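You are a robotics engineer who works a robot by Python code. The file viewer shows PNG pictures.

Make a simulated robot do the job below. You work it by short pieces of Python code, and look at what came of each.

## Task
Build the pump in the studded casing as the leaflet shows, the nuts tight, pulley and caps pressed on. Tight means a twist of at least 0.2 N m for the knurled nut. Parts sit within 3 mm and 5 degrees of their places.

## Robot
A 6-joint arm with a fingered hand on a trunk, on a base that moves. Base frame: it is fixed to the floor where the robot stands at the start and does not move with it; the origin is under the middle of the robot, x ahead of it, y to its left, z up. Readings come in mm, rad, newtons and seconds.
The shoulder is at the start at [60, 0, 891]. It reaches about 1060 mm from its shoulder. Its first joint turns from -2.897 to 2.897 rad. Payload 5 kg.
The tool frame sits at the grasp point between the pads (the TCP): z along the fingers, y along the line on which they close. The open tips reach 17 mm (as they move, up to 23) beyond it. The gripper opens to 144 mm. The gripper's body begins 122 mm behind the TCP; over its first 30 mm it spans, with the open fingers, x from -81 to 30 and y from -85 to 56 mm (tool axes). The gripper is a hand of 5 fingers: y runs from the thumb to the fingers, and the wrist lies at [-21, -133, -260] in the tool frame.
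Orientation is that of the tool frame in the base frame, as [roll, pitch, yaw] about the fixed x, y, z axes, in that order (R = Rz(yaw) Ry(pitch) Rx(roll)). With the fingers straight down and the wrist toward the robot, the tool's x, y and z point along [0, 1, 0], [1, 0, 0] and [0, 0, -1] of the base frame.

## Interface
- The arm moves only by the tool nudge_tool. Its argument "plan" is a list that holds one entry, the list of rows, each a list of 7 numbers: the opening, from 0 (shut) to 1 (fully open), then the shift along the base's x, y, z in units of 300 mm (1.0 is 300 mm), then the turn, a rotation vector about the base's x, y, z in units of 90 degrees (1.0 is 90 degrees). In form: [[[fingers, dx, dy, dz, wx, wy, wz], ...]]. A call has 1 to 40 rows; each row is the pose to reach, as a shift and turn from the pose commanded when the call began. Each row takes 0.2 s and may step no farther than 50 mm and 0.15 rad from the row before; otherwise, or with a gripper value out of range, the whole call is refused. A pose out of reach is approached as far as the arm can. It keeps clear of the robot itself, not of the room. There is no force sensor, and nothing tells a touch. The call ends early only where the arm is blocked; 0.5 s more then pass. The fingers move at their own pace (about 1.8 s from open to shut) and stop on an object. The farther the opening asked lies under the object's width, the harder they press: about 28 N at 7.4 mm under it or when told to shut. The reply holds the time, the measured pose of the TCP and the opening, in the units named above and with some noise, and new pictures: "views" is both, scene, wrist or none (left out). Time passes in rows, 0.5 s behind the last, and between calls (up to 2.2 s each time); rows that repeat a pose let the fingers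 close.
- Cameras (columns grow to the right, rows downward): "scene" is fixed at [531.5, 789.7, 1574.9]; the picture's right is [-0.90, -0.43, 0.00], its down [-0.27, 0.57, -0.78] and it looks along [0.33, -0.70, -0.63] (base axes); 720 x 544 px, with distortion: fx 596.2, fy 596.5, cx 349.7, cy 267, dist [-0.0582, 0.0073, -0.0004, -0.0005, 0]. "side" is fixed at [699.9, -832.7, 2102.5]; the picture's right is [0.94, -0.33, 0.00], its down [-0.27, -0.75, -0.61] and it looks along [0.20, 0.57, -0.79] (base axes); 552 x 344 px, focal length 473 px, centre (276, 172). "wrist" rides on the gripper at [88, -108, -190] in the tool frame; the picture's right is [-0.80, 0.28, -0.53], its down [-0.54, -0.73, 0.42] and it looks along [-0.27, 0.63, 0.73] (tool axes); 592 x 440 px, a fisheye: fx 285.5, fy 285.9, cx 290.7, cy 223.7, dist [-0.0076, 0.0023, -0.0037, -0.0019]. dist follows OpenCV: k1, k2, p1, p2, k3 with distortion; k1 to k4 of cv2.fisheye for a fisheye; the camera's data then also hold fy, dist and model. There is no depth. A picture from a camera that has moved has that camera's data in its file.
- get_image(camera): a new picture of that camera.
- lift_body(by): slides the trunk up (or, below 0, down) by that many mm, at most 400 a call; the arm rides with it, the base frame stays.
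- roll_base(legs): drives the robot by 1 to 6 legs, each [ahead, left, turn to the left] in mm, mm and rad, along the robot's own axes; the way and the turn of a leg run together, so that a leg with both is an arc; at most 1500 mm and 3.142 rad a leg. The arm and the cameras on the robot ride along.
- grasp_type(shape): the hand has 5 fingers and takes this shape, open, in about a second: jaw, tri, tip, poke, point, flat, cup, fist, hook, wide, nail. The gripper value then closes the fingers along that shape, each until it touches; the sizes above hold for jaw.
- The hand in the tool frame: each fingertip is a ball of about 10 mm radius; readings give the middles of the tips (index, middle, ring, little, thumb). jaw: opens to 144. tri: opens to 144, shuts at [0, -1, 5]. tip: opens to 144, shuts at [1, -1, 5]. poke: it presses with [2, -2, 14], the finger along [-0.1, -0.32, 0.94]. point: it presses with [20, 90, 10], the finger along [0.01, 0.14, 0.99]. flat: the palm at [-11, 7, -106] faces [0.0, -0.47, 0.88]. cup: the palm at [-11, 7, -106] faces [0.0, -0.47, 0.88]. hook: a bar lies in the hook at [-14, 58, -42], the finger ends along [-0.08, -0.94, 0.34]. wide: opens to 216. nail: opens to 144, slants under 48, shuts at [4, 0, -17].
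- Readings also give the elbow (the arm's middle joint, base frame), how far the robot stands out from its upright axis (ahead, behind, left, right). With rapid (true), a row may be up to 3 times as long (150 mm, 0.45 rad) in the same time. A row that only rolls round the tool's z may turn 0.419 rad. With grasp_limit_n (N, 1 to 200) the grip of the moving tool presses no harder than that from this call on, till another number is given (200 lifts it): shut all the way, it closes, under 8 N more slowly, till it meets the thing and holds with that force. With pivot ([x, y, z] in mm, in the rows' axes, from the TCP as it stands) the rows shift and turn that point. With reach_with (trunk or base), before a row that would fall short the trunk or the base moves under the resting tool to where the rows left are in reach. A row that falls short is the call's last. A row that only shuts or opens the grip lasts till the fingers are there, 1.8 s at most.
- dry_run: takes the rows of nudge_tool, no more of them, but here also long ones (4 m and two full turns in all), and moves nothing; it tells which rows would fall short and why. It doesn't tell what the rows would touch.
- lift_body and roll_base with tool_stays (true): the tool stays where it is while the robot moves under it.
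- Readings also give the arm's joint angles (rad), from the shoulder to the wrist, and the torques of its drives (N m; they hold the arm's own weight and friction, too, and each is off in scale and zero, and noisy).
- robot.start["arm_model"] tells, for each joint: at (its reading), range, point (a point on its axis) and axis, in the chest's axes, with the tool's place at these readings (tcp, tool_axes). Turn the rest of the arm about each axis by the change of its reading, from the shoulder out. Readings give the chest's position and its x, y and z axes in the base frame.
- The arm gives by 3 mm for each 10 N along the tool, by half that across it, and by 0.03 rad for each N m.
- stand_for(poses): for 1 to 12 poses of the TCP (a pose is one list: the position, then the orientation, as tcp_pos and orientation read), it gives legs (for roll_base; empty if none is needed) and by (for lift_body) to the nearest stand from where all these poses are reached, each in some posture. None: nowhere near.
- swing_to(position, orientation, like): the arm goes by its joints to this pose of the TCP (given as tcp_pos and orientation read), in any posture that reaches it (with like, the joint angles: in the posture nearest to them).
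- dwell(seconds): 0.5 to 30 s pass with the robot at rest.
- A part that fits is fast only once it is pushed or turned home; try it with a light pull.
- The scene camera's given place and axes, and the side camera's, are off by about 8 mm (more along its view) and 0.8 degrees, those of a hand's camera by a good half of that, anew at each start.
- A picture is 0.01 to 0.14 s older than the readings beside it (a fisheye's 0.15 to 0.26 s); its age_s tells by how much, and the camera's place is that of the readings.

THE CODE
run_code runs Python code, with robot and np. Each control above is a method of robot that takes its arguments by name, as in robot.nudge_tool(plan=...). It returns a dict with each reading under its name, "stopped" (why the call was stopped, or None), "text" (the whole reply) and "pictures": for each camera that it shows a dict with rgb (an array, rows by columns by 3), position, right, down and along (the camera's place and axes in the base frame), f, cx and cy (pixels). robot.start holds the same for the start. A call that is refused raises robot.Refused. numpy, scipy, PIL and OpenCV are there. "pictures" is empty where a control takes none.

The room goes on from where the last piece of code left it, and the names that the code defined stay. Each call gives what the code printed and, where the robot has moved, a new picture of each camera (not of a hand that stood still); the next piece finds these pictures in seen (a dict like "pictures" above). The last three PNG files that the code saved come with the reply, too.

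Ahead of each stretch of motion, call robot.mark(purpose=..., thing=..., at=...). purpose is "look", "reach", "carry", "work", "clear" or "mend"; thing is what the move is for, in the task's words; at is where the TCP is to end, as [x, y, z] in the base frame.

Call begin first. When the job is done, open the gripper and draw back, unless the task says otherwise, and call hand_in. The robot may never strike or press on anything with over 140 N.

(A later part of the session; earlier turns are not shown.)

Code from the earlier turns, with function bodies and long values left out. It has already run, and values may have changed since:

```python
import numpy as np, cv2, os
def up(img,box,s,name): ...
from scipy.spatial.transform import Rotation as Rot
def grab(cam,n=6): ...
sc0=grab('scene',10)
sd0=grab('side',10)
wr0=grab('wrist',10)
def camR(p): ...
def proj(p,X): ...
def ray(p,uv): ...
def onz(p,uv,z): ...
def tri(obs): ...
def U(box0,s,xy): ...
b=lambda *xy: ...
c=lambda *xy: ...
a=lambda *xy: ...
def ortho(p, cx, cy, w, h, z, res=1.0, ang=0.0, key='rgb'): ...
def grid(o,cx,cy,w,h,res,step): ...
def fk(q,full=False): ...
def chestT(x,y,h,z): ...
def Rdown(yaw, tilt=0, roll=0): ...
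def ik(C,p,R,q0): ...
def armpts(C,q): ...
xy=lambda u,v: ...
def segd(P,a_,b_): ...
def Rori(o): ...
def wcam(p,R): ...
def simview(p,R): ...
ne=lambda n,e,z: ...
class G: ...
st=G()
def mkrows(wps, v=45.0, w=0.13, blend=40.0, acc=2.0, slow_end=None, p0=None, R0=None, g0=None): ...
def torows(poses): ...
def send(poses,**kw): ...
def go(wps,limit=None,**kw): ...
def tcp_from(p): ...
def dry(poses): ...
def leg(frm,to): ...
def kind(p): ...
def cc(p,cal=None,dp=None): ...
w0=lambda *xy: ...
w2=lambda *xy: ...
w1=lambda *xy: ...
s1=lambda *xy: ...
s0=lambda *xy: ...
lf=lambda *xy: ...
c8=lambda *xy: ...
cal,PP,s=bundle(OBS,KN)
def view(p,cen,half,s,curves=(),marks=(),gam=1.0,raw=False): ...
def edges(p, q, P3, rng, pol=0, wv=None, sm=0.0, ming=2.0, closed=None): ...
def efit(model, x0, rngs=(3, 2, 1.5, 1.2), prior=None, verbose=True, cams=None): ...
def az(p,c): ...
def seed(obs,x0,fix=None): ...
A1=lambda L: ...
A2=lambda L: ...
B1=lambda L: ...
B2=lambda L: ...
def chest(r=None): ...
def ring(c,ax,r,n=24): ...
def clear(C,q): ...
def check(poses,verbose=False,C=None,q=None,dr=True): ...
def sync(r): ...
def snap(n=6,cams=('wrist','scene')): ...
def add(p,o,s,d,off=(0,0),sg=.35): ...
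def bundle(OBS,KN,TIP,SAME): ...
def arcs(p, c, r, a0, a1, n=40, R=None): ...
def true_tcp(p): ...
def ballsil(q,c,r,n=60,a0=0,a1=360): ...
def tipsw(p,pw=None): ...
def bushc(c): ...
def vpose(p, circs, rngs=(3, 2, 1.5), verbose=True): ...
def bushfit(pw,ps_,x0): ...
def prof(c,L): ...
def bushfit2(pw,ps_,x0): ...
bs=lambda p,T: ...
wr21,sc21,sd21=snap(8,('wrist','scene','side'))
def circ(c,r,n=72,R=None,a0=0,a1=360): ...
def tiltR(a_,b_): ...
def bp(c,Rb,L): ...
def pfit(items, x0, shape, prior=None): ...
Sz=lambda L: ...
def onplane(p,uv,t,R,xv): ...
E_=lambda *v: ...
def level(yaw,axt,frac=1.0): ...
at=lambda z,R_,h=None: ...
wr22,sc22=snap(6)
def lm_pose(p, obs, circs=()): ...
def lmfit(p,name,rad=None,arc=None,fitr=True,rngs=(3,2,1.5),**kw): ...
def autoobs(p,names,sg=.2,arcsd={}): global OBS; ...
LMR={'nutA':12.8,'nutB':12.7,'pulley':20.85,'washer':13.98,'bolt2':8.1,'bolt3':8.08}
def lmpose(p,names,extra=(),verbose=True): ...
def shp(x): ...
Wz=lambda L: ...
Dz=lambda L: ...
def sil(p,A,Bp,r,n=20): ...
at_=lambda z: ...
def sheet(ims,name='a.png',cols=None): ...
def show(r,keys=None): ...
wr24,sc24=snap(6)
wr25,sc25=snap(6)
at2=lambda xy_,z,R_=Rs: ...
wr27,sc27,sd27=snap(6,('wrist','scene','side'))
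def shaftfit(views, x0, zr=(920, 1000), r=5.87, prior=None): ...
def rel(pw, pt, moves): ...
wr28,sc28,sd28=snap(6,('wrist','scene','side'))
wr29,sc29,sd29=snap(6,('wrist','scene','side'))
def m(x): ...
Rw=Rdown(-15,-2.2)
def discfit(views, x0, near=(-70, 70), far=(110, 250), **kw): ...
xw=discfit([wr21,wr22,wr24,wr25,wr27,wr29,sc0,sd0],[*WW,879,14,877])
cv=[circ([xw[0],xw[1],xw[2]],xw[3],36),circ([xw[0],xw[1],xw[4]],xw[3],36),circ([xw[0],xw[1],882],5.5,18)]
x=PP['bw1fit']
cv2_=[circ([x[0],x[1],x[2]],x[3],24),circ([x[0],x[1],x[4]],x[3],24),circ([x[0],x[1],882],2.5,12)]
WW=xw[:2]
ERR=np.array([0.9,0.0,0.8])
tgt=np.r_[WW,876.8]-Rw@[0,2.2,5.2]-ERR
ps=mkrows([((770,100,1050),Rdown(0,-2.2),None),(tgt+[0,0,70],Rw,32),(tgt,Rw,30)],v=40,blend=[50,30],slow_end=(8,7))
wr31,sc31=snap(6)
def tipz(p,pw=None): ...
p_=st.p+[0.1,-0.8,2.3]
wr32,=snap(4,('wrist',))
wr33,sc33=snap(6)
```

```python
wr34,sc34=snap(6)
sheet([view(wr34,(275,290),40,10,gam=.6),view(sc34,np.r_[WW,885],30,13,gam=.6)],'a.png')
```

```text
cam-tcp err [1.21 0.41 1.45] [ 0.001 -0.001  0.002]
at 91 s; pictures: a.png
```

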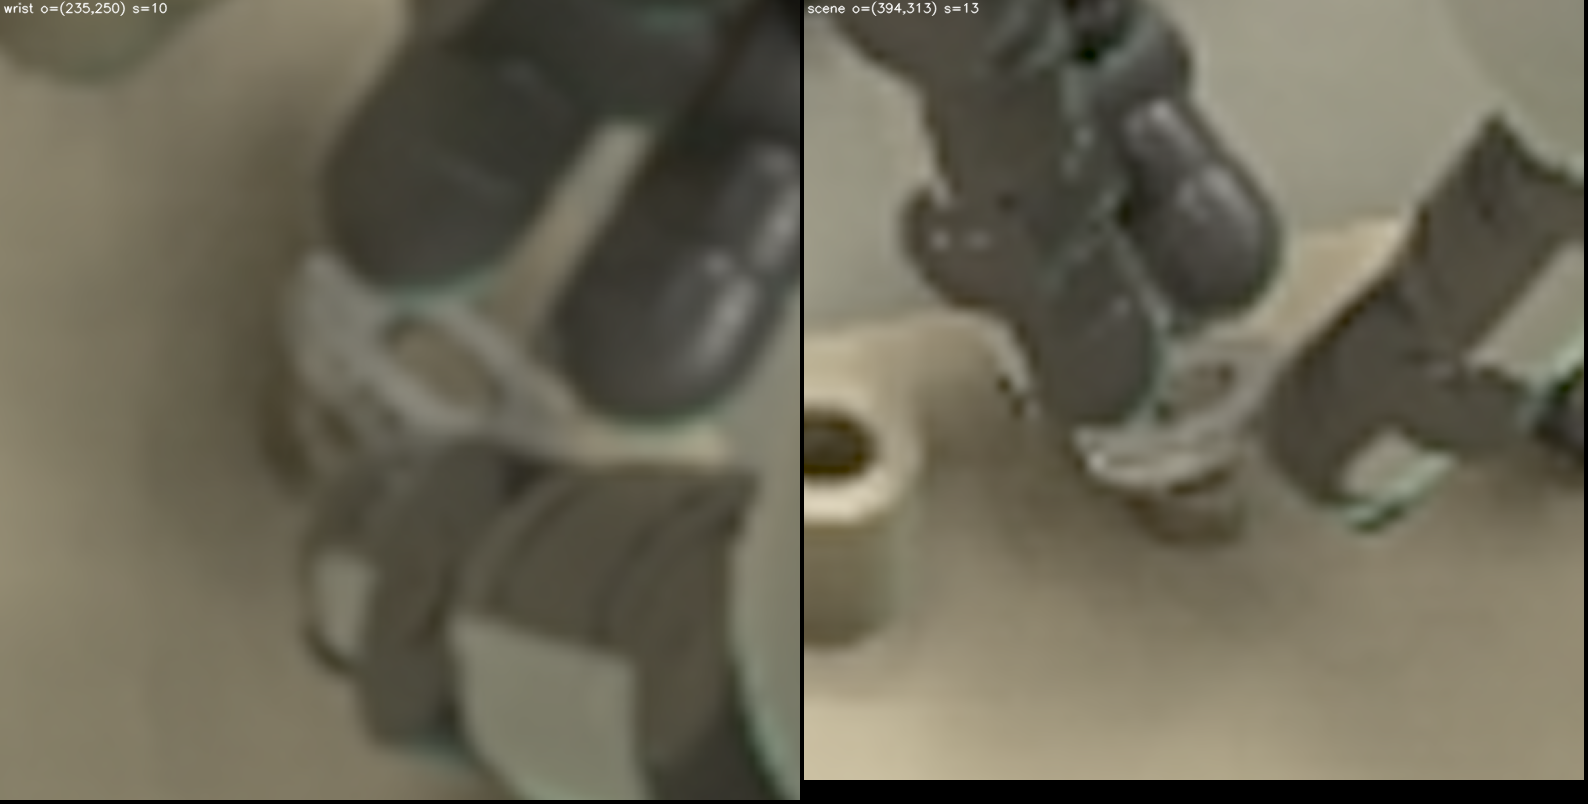

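```python
LMR['bear']=13.5
print(lmfit(wr31,'bear')[1]-[*PP['bear'][:2],0],lmfit(wr21,'bear')[1]-[*PP['bear'][:2],0])
lmpose(wr34,['nutA','nutB','pulley','bear'])
def shp(x):
    R=tiltR(x[3],x[4]); h=lambda d:x[:3]+R[:,2]*d
    return [circ(h(1),14,200,R),circ(h(-1),14,200,R),h(0)[None],circ(h(1),6.6,100,R),circ(h(-1),6.6,100,R)]
Wz=lambda L:[U((235,250),10,v) for v in L]; Sz=lambda L:[U((394,313),13,(v[0]-804,v[1])) for v in L]
xh=pfit([(wr34,2,Wz([(440,360)])),(wr34,1,Wz([(285,310),(305,370),(370,430)])),(wr34,0,Wz([(318,253),(500,320),(570,420)])),(wr34,3,Wz([(390,340),(440,400)])),(sc34,2,Sz([(1200,392)])),(sc34,1,Sz([(1082,460),(1140,492),(1200,478)])),(sc34,0,Sz([(1230,335),(1285,365)]))],[*WW,888,12,45],shp,prior=[9,9,9,40,40])
Rb=tiltR(xh[3],xh[4]); t,R=true_tcp(wr34); held=R.T@(xh[:3]-t); axt=R.T@Rb[:,2]; print(held,axt)
cv=bp(xh[:3],Rb,[(14,1),(14,-1),(6.6,1),(6.6,-1)])
sheet([view(wr34,(278,286),30,13,cv,gam=.6),view(sc34,xh[:3],18,22,cv,gam=.6)],'a.png')
```

```text
[-1.231  2.011 12.023] [-0.083  0.457 14.309]
dp [-0.14 -2.05 -0.3  -2.64 -0.13 -0.  ] res [-0.4 -0.   0.2 -0.1 -0.1  0.   0.4  0.1] true-cmd [ 1.06 -1.64  1.15]
pfit [707.06 144.03 882.71   5.25  54.95] res [-1.1  0.5 -0.   0.3 -0.2  0.1 -0.2  0.  -1.5 -0.1 -1.5  0.2  0.3  1.5  1.5 -1.3  0.2  0.1 -0.  -0.2 -0.1  0.1]
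[ 2.174  4.447 14.038] [ 0.085  0.551 -0.83 ]
at 91 s; pictures: a.png
```

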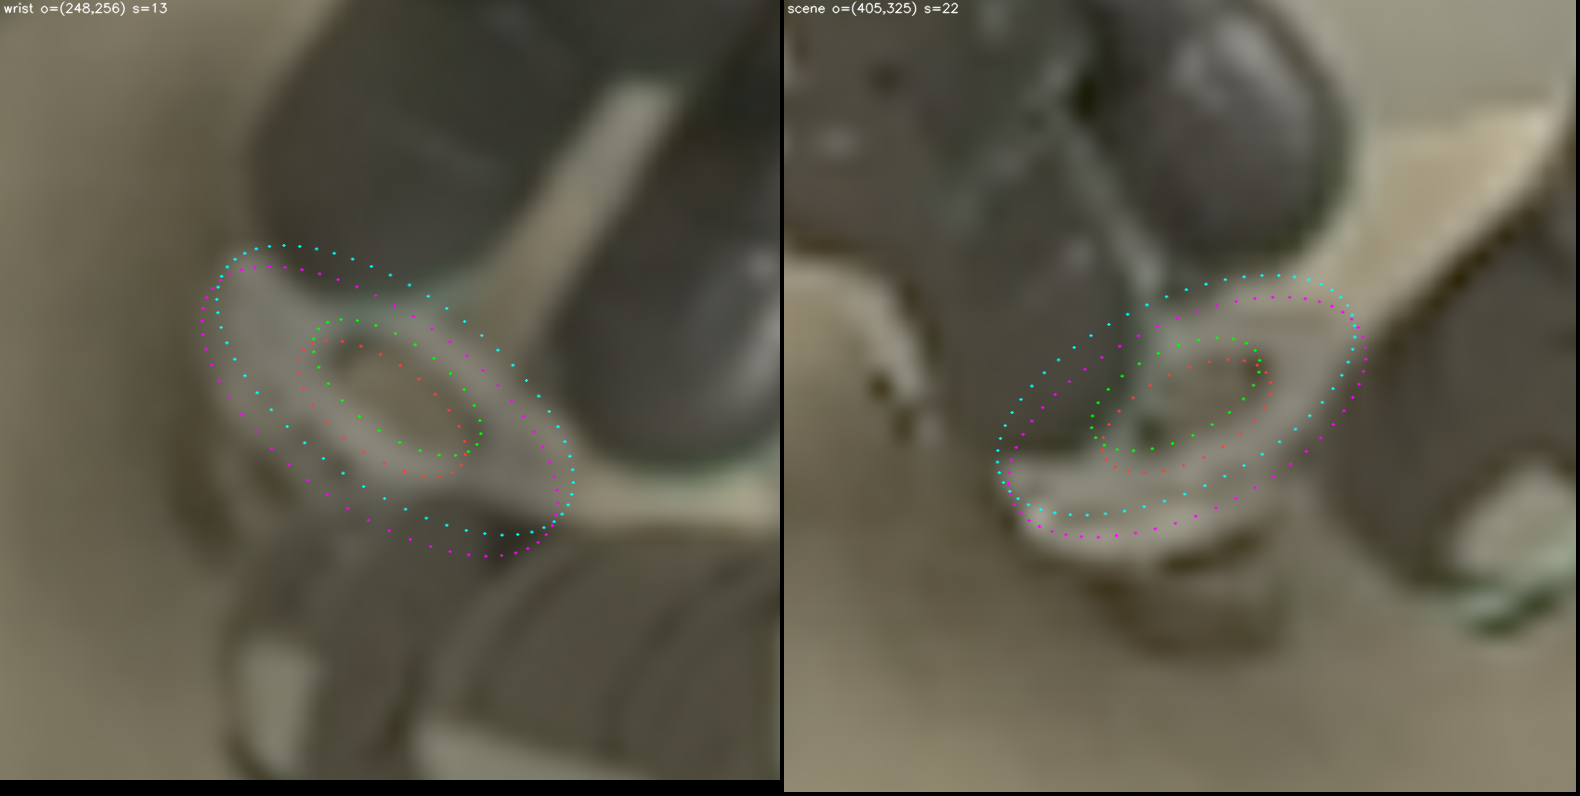

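```python
robot.mark(purpose='mend',thing='white washer',at=[702,146,883])
Rw=Rdown(-15,1.2); ERR=np.array([0.9,0.0,0.8])
tgt=np.r_[WW,877.0]-Rw@[0,2.0,5.2]-ERR
ps=[(st.p,st.R,22.),(st.p,st.R,29.)]+mkrows([(tgt+[0,0,.8],Rw,29)],v=4,acc=1,g0=29.)
r=send(ps+[ps[-1]],grasp_limit_n=5)
wr35,sc35=snap(6); lmpose(wr35,['nutA','nutB','pulley','washer']); T_=tipz(wr35)
t,R=true_tcp(wr35); xw2=efit(lambda x:[dict(p=wr35,P=circ([x[0],x[1],878.],x[2],40))],[*WW,13.9],(2,1.5,1)); print('washer in tool',R.T@(np.r_[xw2[:2],877.2]-t))
sheet([view(wr35,(283,287),40,10,bs(wr35,T_)+[circ([*xw2[:2],878],13.9,36)],gam=.7),view(sc35,np.r_[WW,882],30,13,gam=.7)],'a.png')
```

```text
t 94.3 tcp [701.5, 145.3, 884.6] yaw -15.1 gap 26.5 q [-1.36  0.73  1.65 -1.04  1.29  1.95] tq [ -1.4 -19.5 -13.5  -1.1   0.2  -0.1] chest 1180.2 tips [12.7, 23.9, 6.7] [-12.8, 24.9, 6.4] [-0.1, -25.2, 3.7]
  rows 8 err [ 0.5 -0.2  2.4] [-0.002 -0.002 -0.002]
  cam-tcp err [ 0.22 -0.13  1.75] [-0.002 -0.001  0.001]
dp [  2.09   0.4   -0.39 -12.99  -1.03  -5.06] res [-0.2  0.1  0.3 -0.2  0.1  0.2 -0.1 -0.2] true-cmd [2.31 0.27 1.36]
tips [[729.6, 151.7, 876.4], [723.8, 126.8, 877.0], [678.9, 152.3, 880.3]]
fit [703.56 144.83  14.95] +- [0.48 0.46 0.33] n [29] med 0.287
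washer in tool [-0.782  0.596  6.408]
at 94 s; pictures: scene, wrist, side, a.png
```

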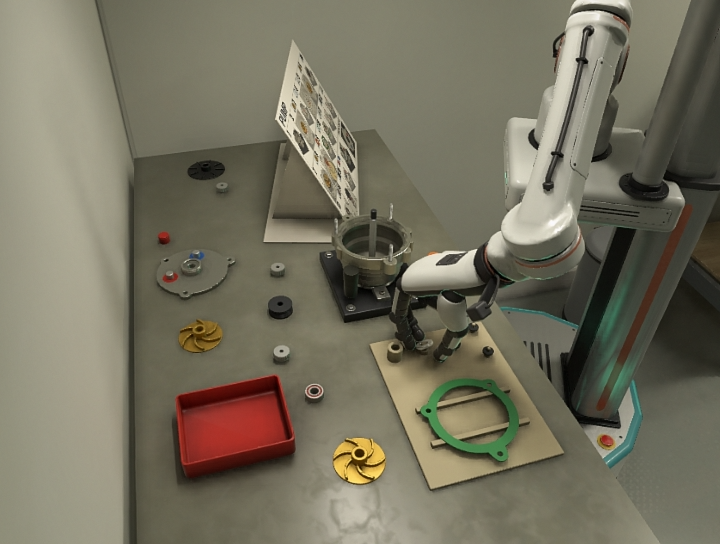

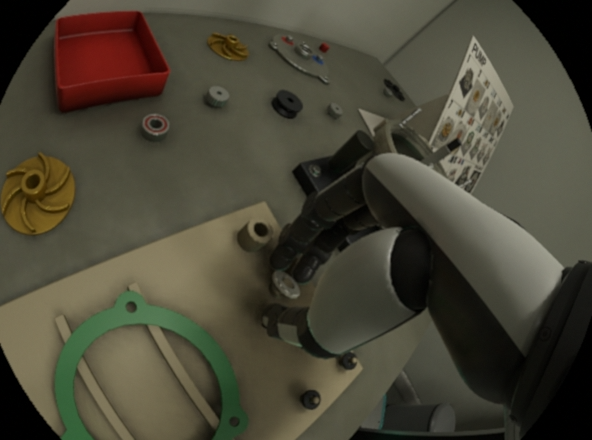

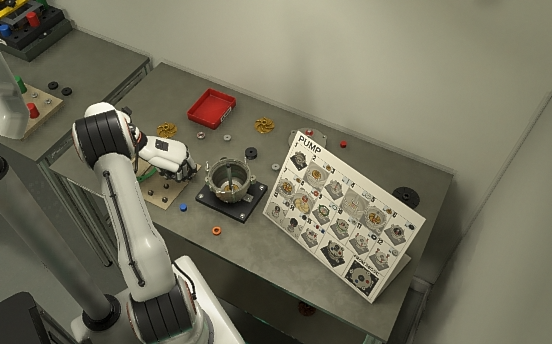

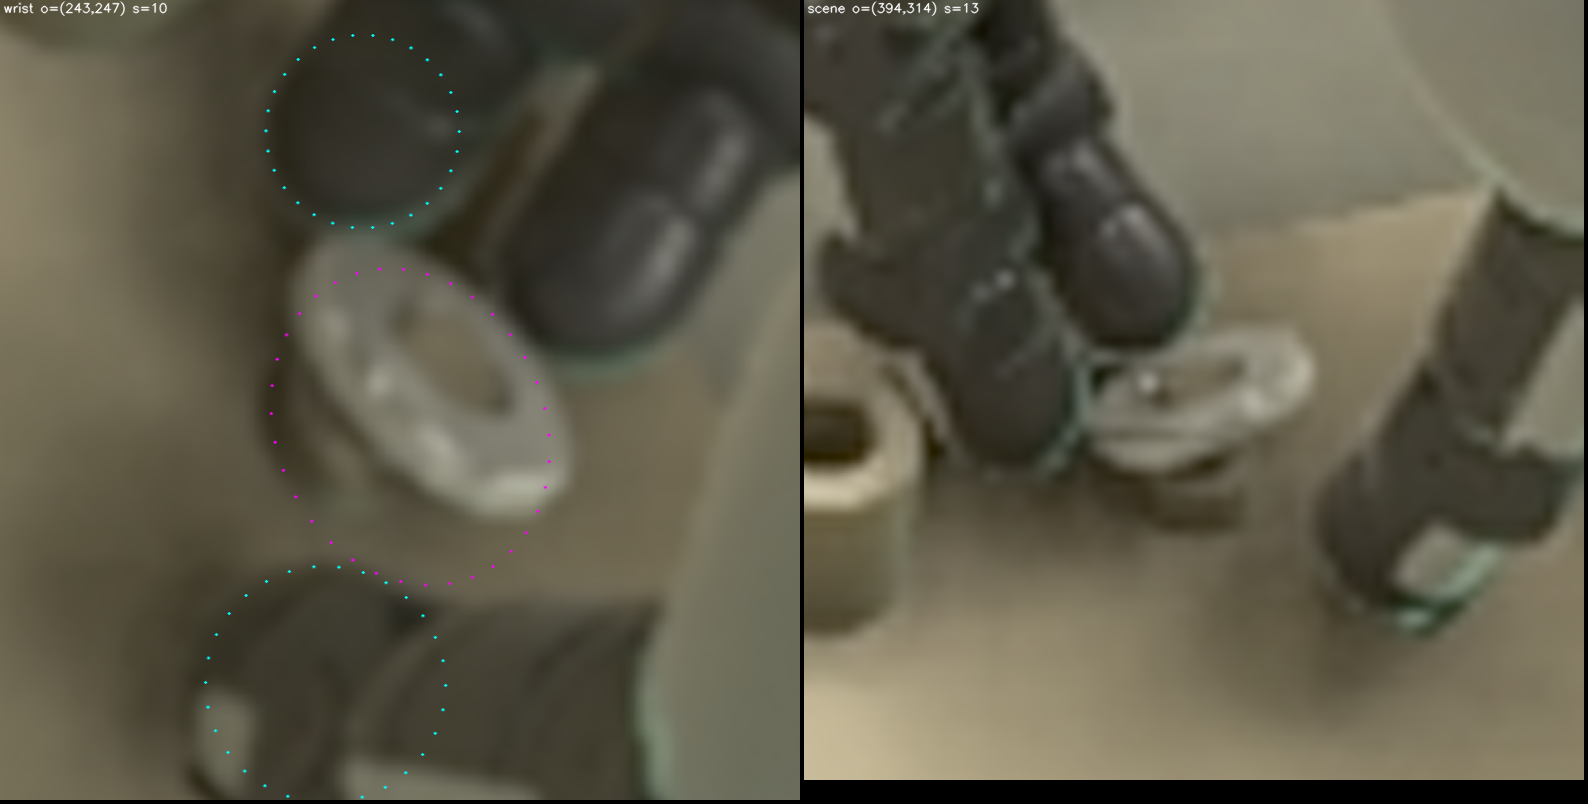

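```python
def holefit(p,c,r=3.5): 
    x=efit(lambda x:[dict(p=p,P=circ([x[0],x[1],c[2]],x[2],30))],[c[0],c[1],r],(2.5,1.5,1),verbose=False); return x
lmpose(wr35,['nutA','nutB','pulley']); T_=tipz(wr35); t,R=true_tcp(wr35)
def shp(x):
    R=tiltR(x[3],x[4]); h=lambda d:x[:3]+R[:,2]*d
    return [circ(h(1.2),14,200,R),circ(h(-1.2),14,200,R),h(1)[None],circ(h(1),6.6,100,R)]
Wz=lambda L:[U((243,247),10,v) for v in L]; Sz=lambda L:[U((394,314),13,(v[0]-804,v[1])) for v in L]
xh=pfit([(wr35,2,Wz([(455,355)])),(wr35,1,Wz([(290,300),(330,400),(420,490),(500,520)])),(wr35,0,Wz([(340,232),(450,265),(572,450)])),(sc35,2,Sz([(1198,377)])),(sc35,1,Sz([(1095,440),(1150,470),(1240,440),(1310,385)])),(sc35,0,Sz([(1260,325),(1180,342)]))],[*WW,883,5,35],shp,prior=[9,9,9,40,40])
Rb=tiltR(xh[3],xh[4]); print('offset from peg',xh[:2]-WW,'axis',Rb[:,2],'in tool',R.T@(xh[:3]-t))
cv=bp(xh[:3],Rb,[(14,1.2),(14,-1.2),(6.6,1)])+[circ([*WW,883],5.6,24)]
sheet([view(wr35,(285,284),26,15,cv,gam=.6),view(sc35,xh[:3],16,24,cv,gam=.6)],'a.png')
```

```text
dp [-0.23 -0.47  0.21 -4.7  -3.54 -0.2 ] res [-0.   0.1  0.3 -0.3 -0.   0. ] true-cmd [-0.01 -0.6   1.96]
tips [[727.2, 151.0, 877.1], [721.6, 126.1, 877.5], [676.6, 151.3, 880.9]]
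pfit [704.18 145.88 884.41  16.37  45.7 ] res [-1.3  0.9  0.2 -0.1  0.1  0.4  0.1 -0.1  0.2 -0.1  0.4  0.1  0.8 -0.  -0.  -0.2 -0.7  0.   0.   0.   0.1  0.1]
offset from peg [0.454 0.832] axis [ 0.439 -0.157  0.884] in tool [ 1.735  2.837 -0.265]
at 94 s; pictures: a.png
```

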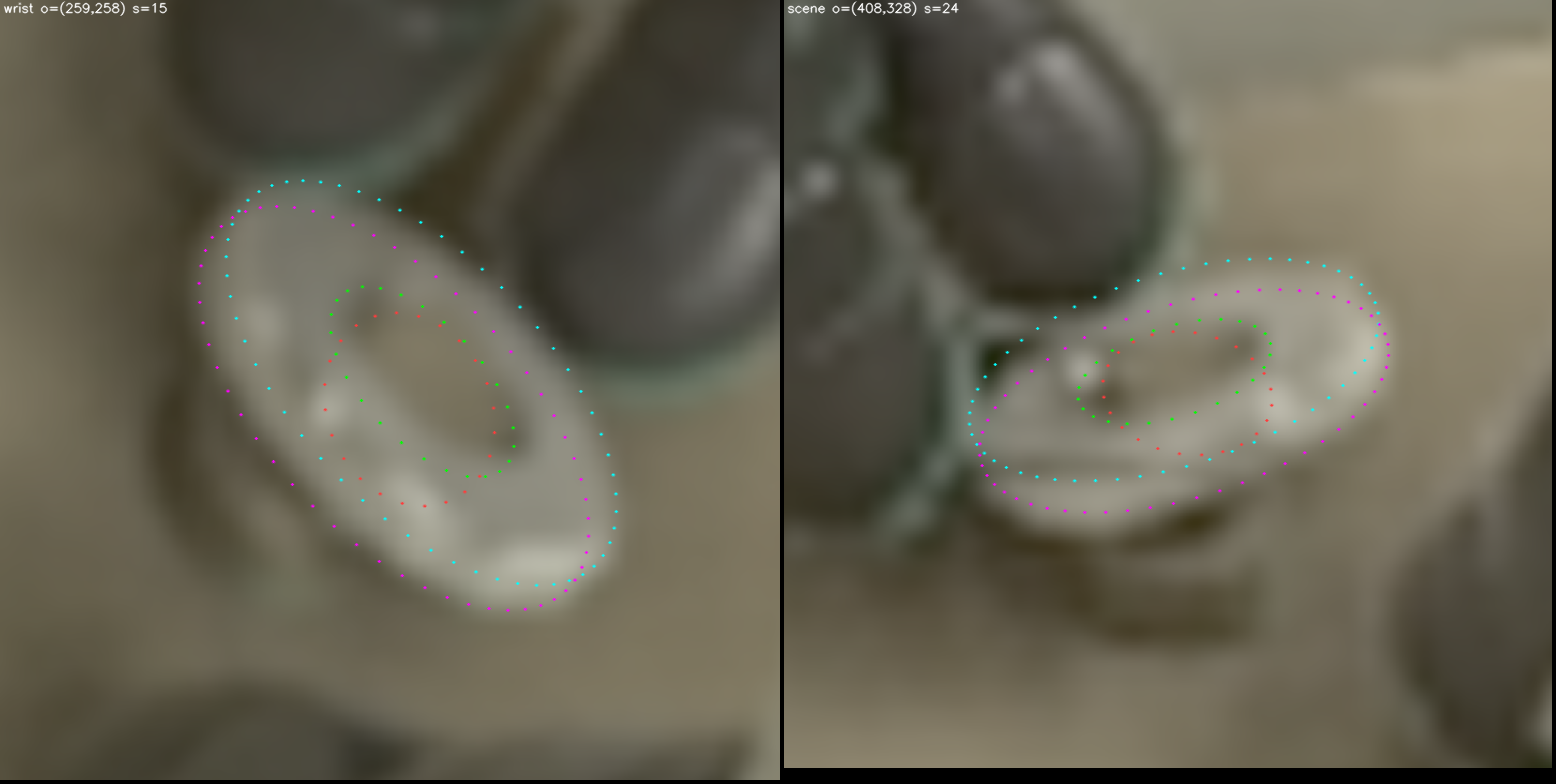

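```python
p0=st.p.copy()
ps=mkrows([(p0+[0,0,24],None,None),(p0+[13,-0.2,24],None,None),(p0+[13,-0.2,13],None,None)],v=9,blend=5,acc=1,slow_end=(8,3))
r=send(ps+[ps[-1]])
wr36,sc36=snap(4)
sheet([view(wr36,(275,300),40,8,gam=.7),view(sc36,np.r_[WW,885],30,11,gam=.7)],'a.png')
```

```text
t 96.8 tcp [714.9, 145.1, 896.3] yaw -15.1 gap 29.7 q [-1.33  0.71  1.65 -1.04  1.29  1.92] tq [  0.3 -20.4 -14.9  -1.5   0.3   0.1] chest 1180.1 tips [12.9, 23.9, 5.9] [-12.8, 24.9, 6.4] [0.6, -26.5, 4.1]
  rows 10 err [ 0.9 -0.2  1.1] [-0.002  0.    -0.001]
  cam-tcp err [ 0.63 -0.29  2.23] [-0.003  0.     0.001]
at 97 s; pictures: scene, wrist, side, a.png
```

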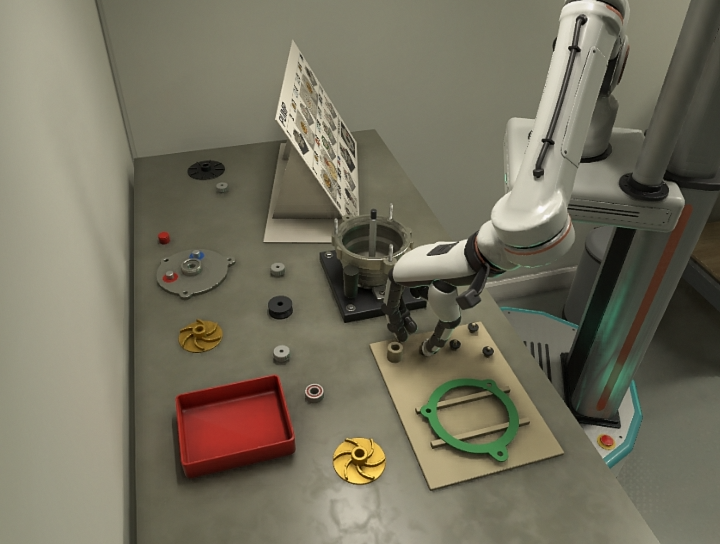

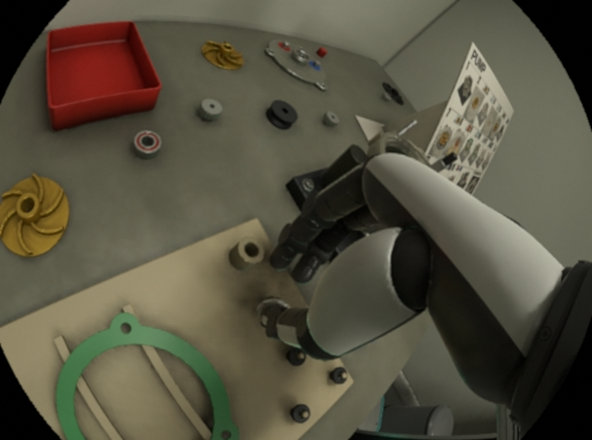

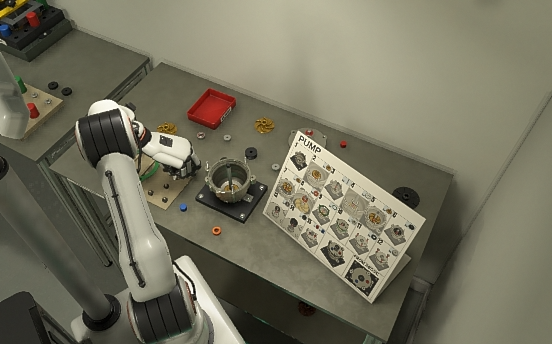

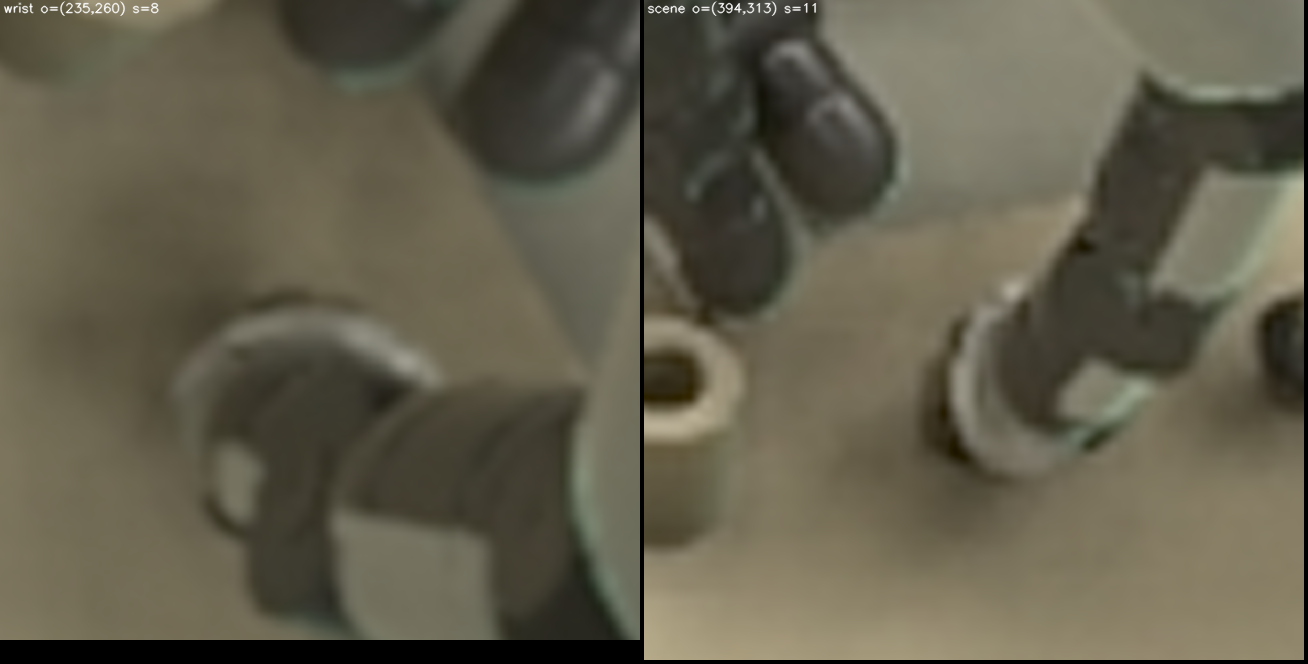

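```python
import inspect
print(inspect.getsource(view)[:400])
S=snap(4,('wrist','scene','side'))
print(type(S), S.keys() if isinstance(S,dict) else len(S))
```

```text
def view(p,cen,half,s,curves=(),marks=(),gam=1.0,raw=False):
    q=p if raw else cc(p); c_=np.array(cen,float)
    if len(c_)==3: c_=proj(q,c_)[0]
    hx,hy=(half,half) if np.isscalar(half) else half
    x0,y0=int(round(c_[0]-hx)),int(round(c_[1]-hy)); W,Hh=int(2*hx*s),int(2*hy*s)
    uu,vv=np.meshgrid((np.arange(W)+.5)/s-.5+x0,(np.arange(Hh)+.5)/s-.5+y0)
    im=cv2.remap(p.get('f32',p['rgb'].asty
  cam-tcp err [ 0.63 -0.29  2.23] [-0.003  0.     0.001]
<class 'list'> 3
at 97 s; pictures: none, as the robot has not moved
```

```python
wr37,sc37,sd37=S
cv=[circ([*WW,878.2],14),circ([*WW,883],5.5,36)]
sheet([view(wr37,[*WW,879],45,9,gam=1.3),view(wr37,[*WW,879],45,9,cv,gam=1.3),view(sc37,[*WW,879],25,16),view(sd37,[*WW,879],20,20)],'a.png',2)
sheet([view(wr37,(296,220),(296,220),2),view(sc37,(360,272),(360,272),1.6)],'b.png',1)
```

```text
at 97 s; pictures: a.png, b.png
```

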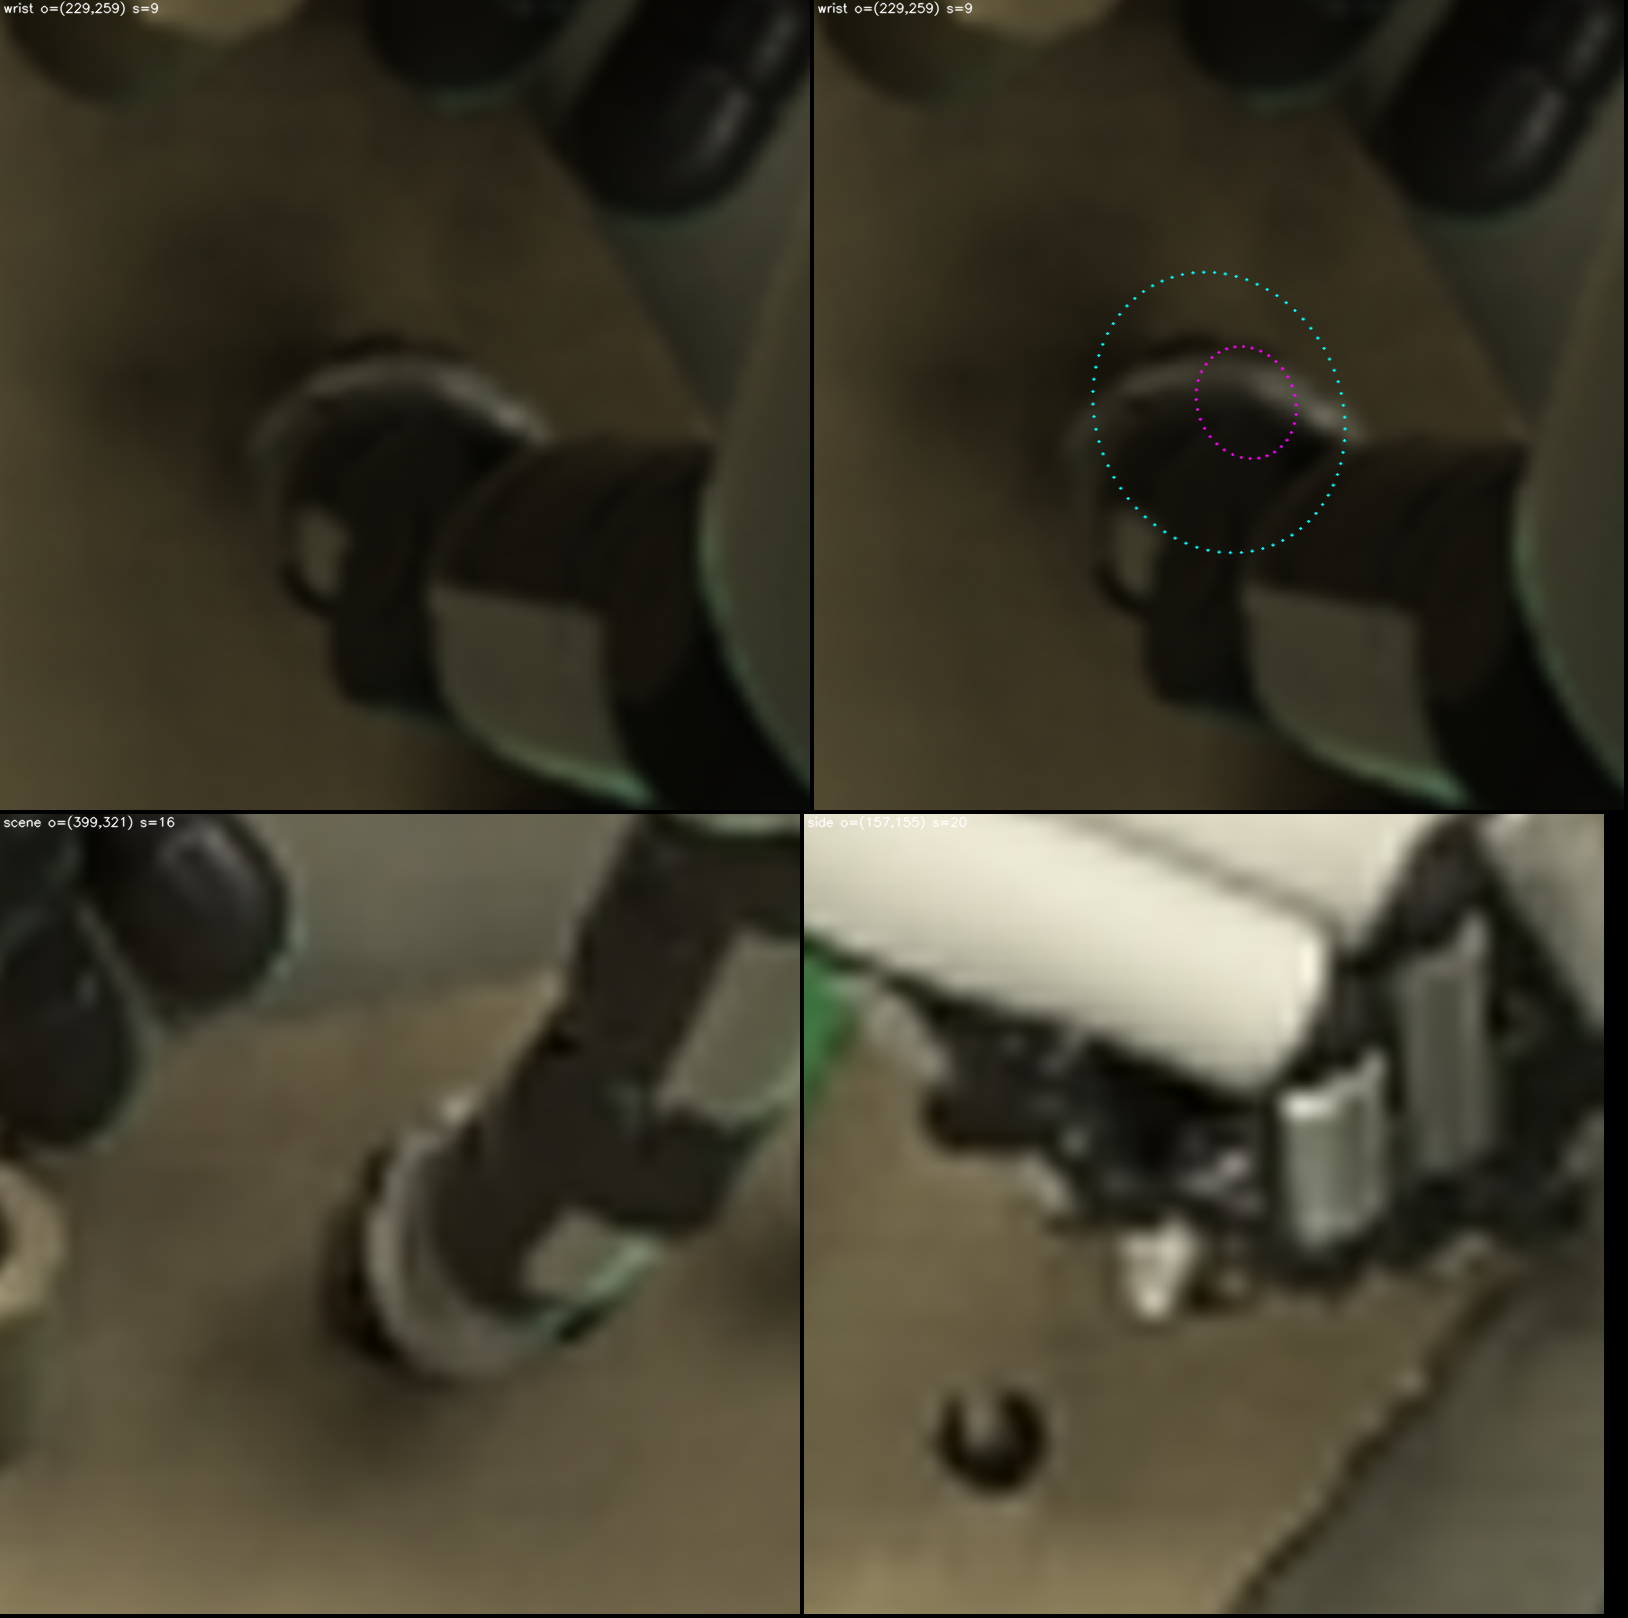

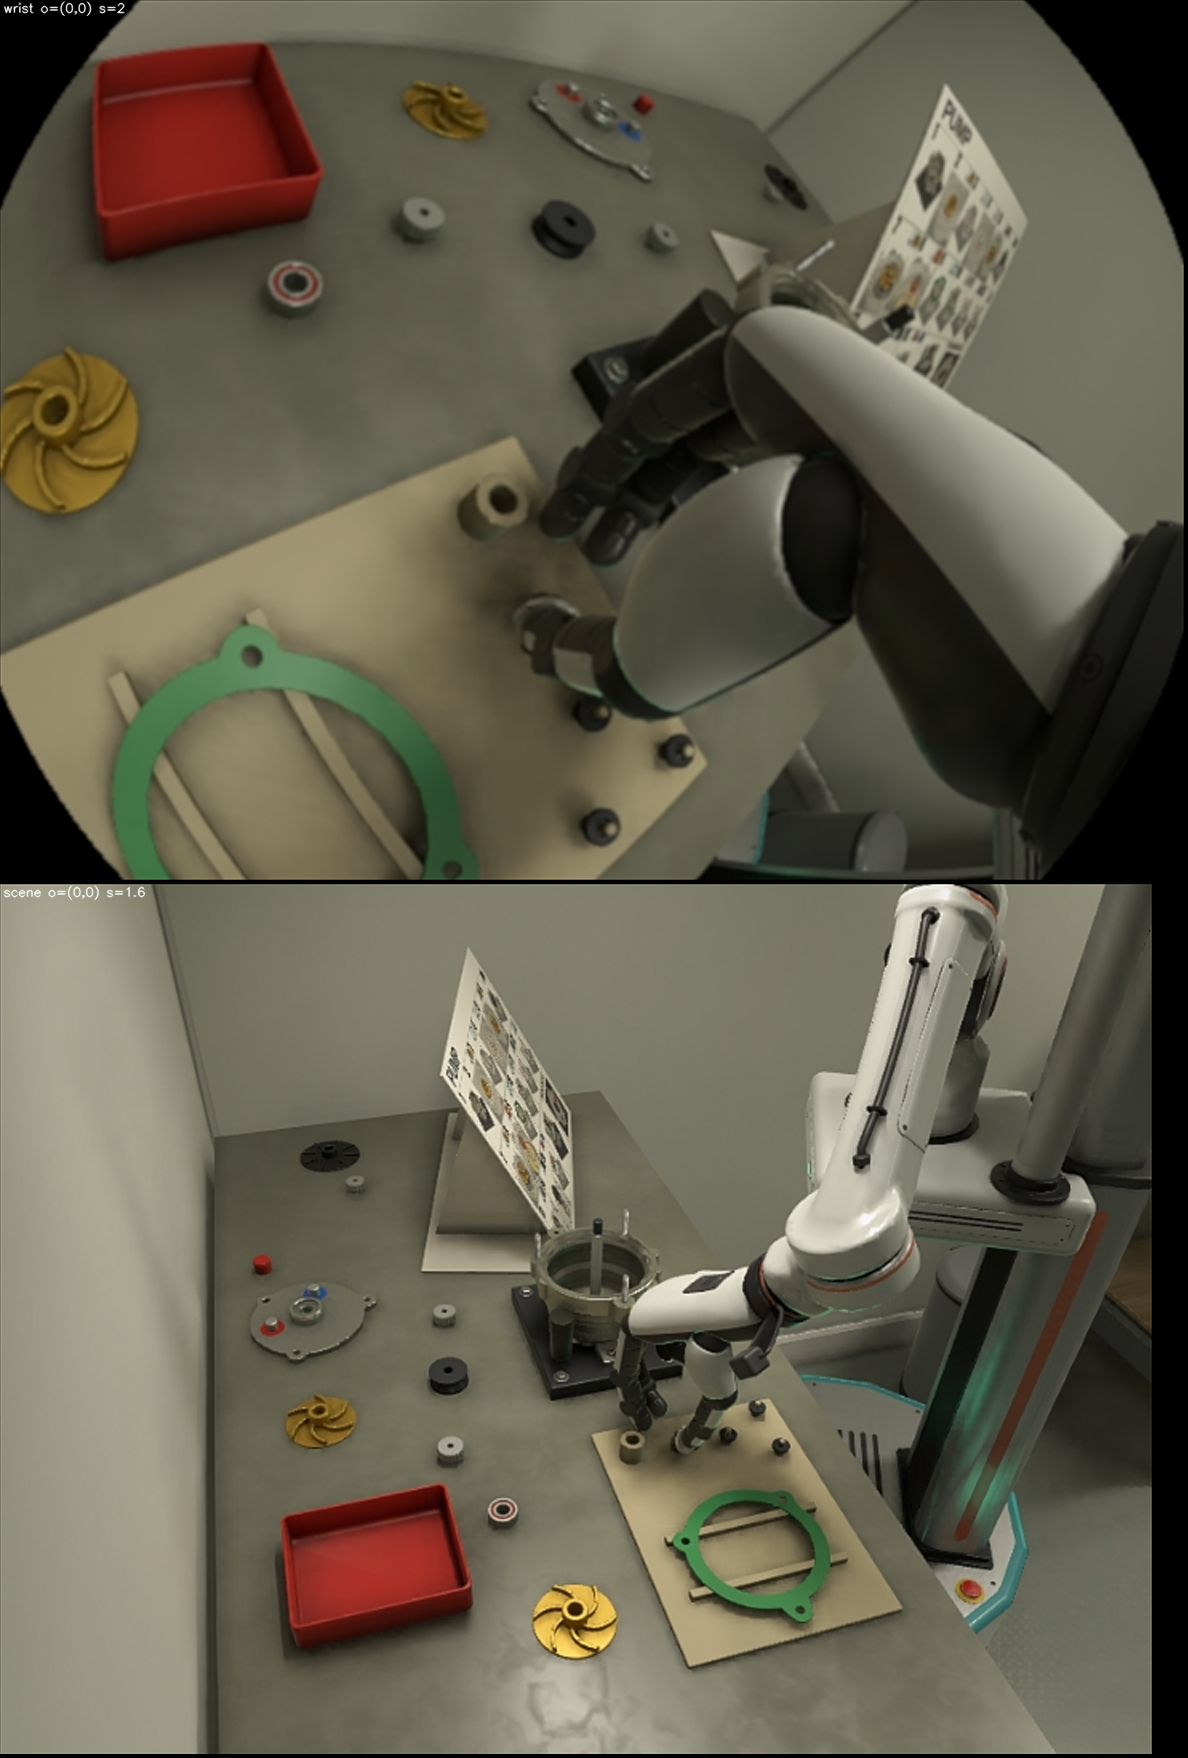

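```python
T=tipz(wr37)
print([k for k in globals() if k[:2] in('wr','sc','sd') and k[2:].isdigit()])
ims=[]
for w_,s_ in [(wr33,sc33),(wr34,sc34),(wr35,sc35),(wr37,sc37)]:
    T=tipsw(w_)
    ims+= [view(w_,[*WW,879],40,6,cv,marks=[T[4],T[0],T[1]],gam=.7)]
for w_,s_ in [(wr33,sc33),(wr34,sc34),(wr35,sc35),(wr37,sc37)]:
    T=tipsw(w_)
    ims+= [view(s_,[*WW,879],20,12,cv,marks=[T[4],T[0],T[1]],gam=.7)]
sheet(ims,'a.png',4)
```

```text
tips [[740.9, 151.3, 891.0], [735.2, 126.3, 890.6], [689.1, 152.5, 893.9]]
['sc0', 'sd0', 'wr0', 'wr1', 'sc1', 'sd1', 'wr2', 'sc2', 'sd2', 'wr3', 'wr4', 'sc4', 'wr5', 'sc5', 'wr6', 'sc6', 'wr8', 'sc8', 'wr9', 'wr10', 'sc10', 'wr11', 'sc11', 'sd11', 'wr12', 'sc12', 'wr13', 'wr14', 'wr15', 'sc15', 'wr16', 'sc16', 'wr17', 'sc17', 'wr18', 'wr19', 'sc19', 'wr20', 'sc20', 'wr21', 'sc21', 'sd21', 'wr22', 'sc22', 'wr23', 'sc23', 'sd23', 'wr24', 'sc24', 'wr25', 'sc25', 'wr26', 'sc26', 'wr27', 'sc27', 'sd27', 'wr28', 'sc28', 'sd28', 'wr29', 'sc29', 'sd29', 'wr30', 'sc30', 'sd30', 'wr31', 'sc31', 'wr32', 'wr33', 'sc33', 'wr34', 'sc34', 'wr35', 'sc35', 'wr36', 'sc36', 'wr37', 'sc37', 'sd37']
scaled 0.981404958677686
at 97 s; pictures: a.png
```

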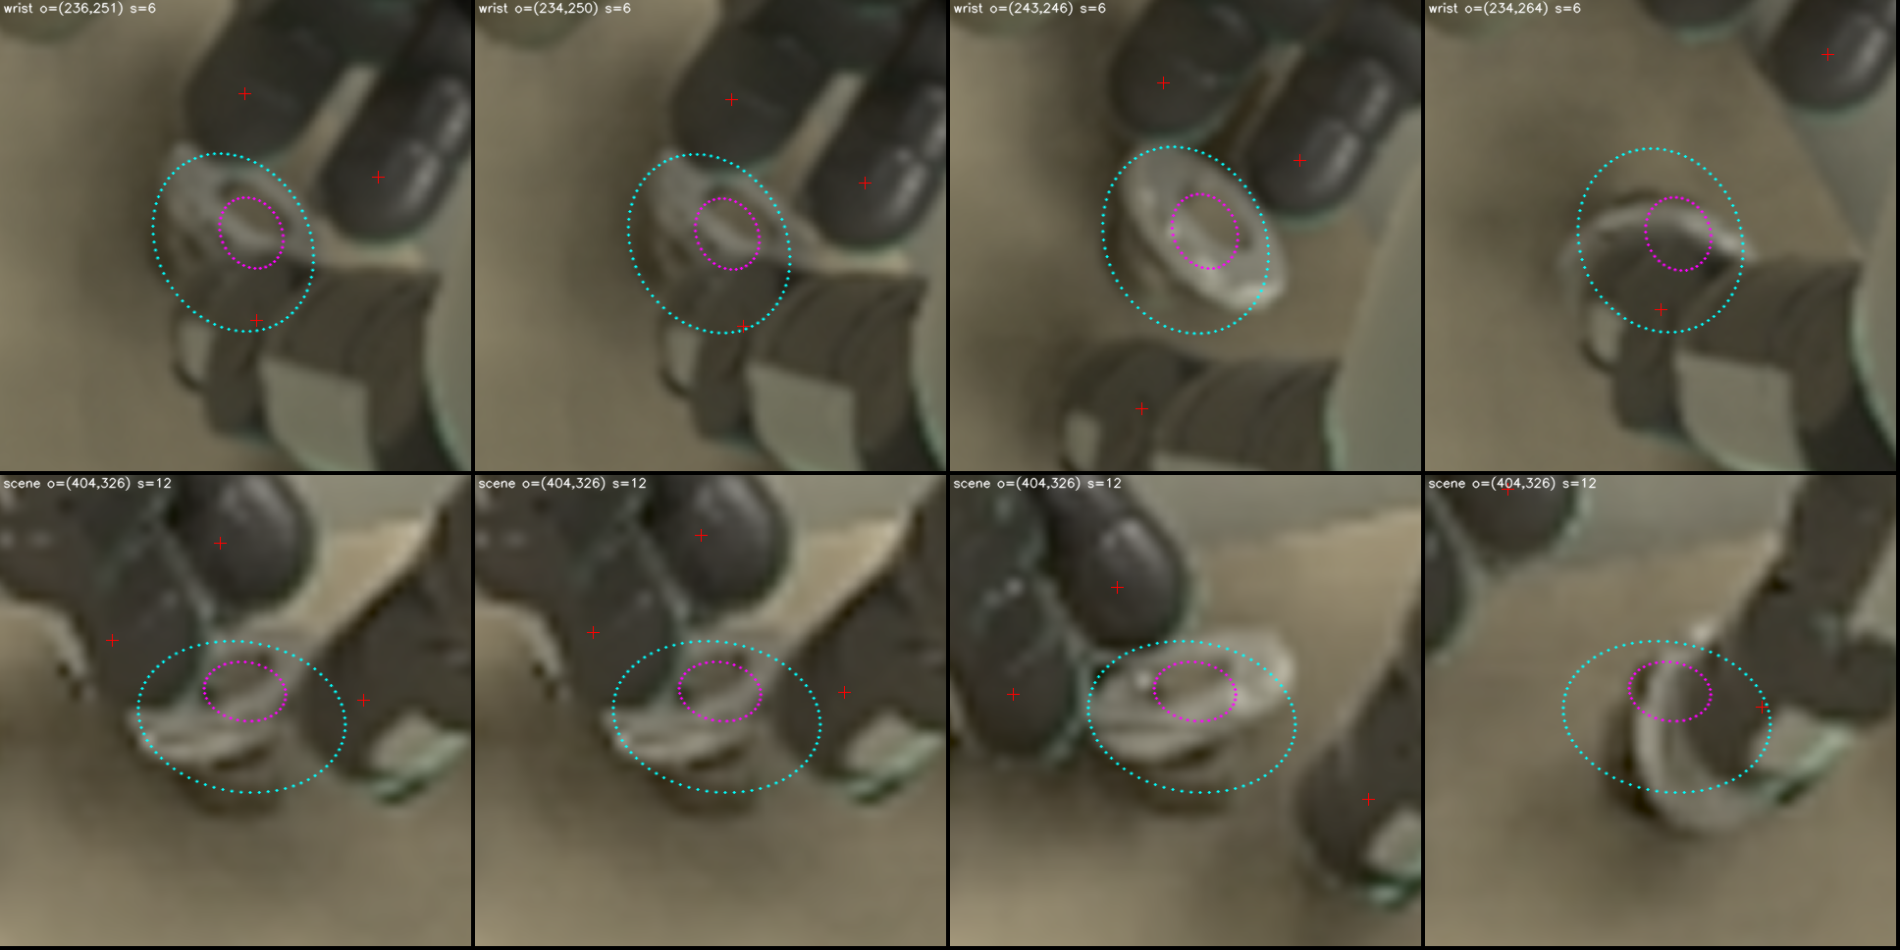

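```python
wp=[U((229,259),9,q) for q in [(250,450),(295,385),(400,352),(485,382),(550,432)]]
sp=[U((399,321),16,(q[0],q[1]-814)) for q in [(450,1097),(390,1155),(365,1240),(390,1325),(460,1378),(535,1355)]]
shape=lambda x:[circ(x[:3],14,200,Rot.from_rotvec([x[3],x[4],0]).as_matrix())]
for x0 in ([695,147,878,0,-.6],[695,147,875,0,0],[695,147,880,0,.5]):
    x=pfit([(wr37,0,wp),(sc37,0,sp)],x0,shape)
x=pfit([(wr37,0,wp),(sc37,0,sp)],[695,147,878,0,-.6],shape)
c2=[shape(x)[0][::4],circ([*WW,883],5.5,36),circ([*WW,866],8,36)]
sheet([view(wr37,[*WW,879],40,9,c2,gam=.7),view(sc37,[*WW,879],20,18,c2,gam=.7),view(wr31,[*WW,879],30,12,c2[1:],gam=.7),view(sc0,[*WW,879],20,18,c2[1:],gam=.7)],'a.png',2)
```

```text
pfit [696.13 147.07 881.54  -0.34  -0.88] res [ 0.3 -0.1  0.1 -0.4  1.4  0.1 -0.1  0.2  0.1  0.1  0.1]
pfit [696.11 147.07 881.56  -1.5   -3.8 ] res [-0.3  0.1 -0.1  0.4 -1.4 -0.1  0.1 -0.2 -0.  -0.1 -0.1]
pfit [693.63 150.75 887.63  -0.6    0.25] res [-0.1  0.3  0.2 -0.4  1.6  0.1 -0.3 -0.4  0.1  0.9 -0. ]
pfit [696.13 147.07 881.54  -0.34  -0.88] res [ 0.3 -0.1  0.1 -0.4  1.4  0.1 -0.1  0.2  0.1  0.1  0.1]
at 97 s; pictures: a.png
```

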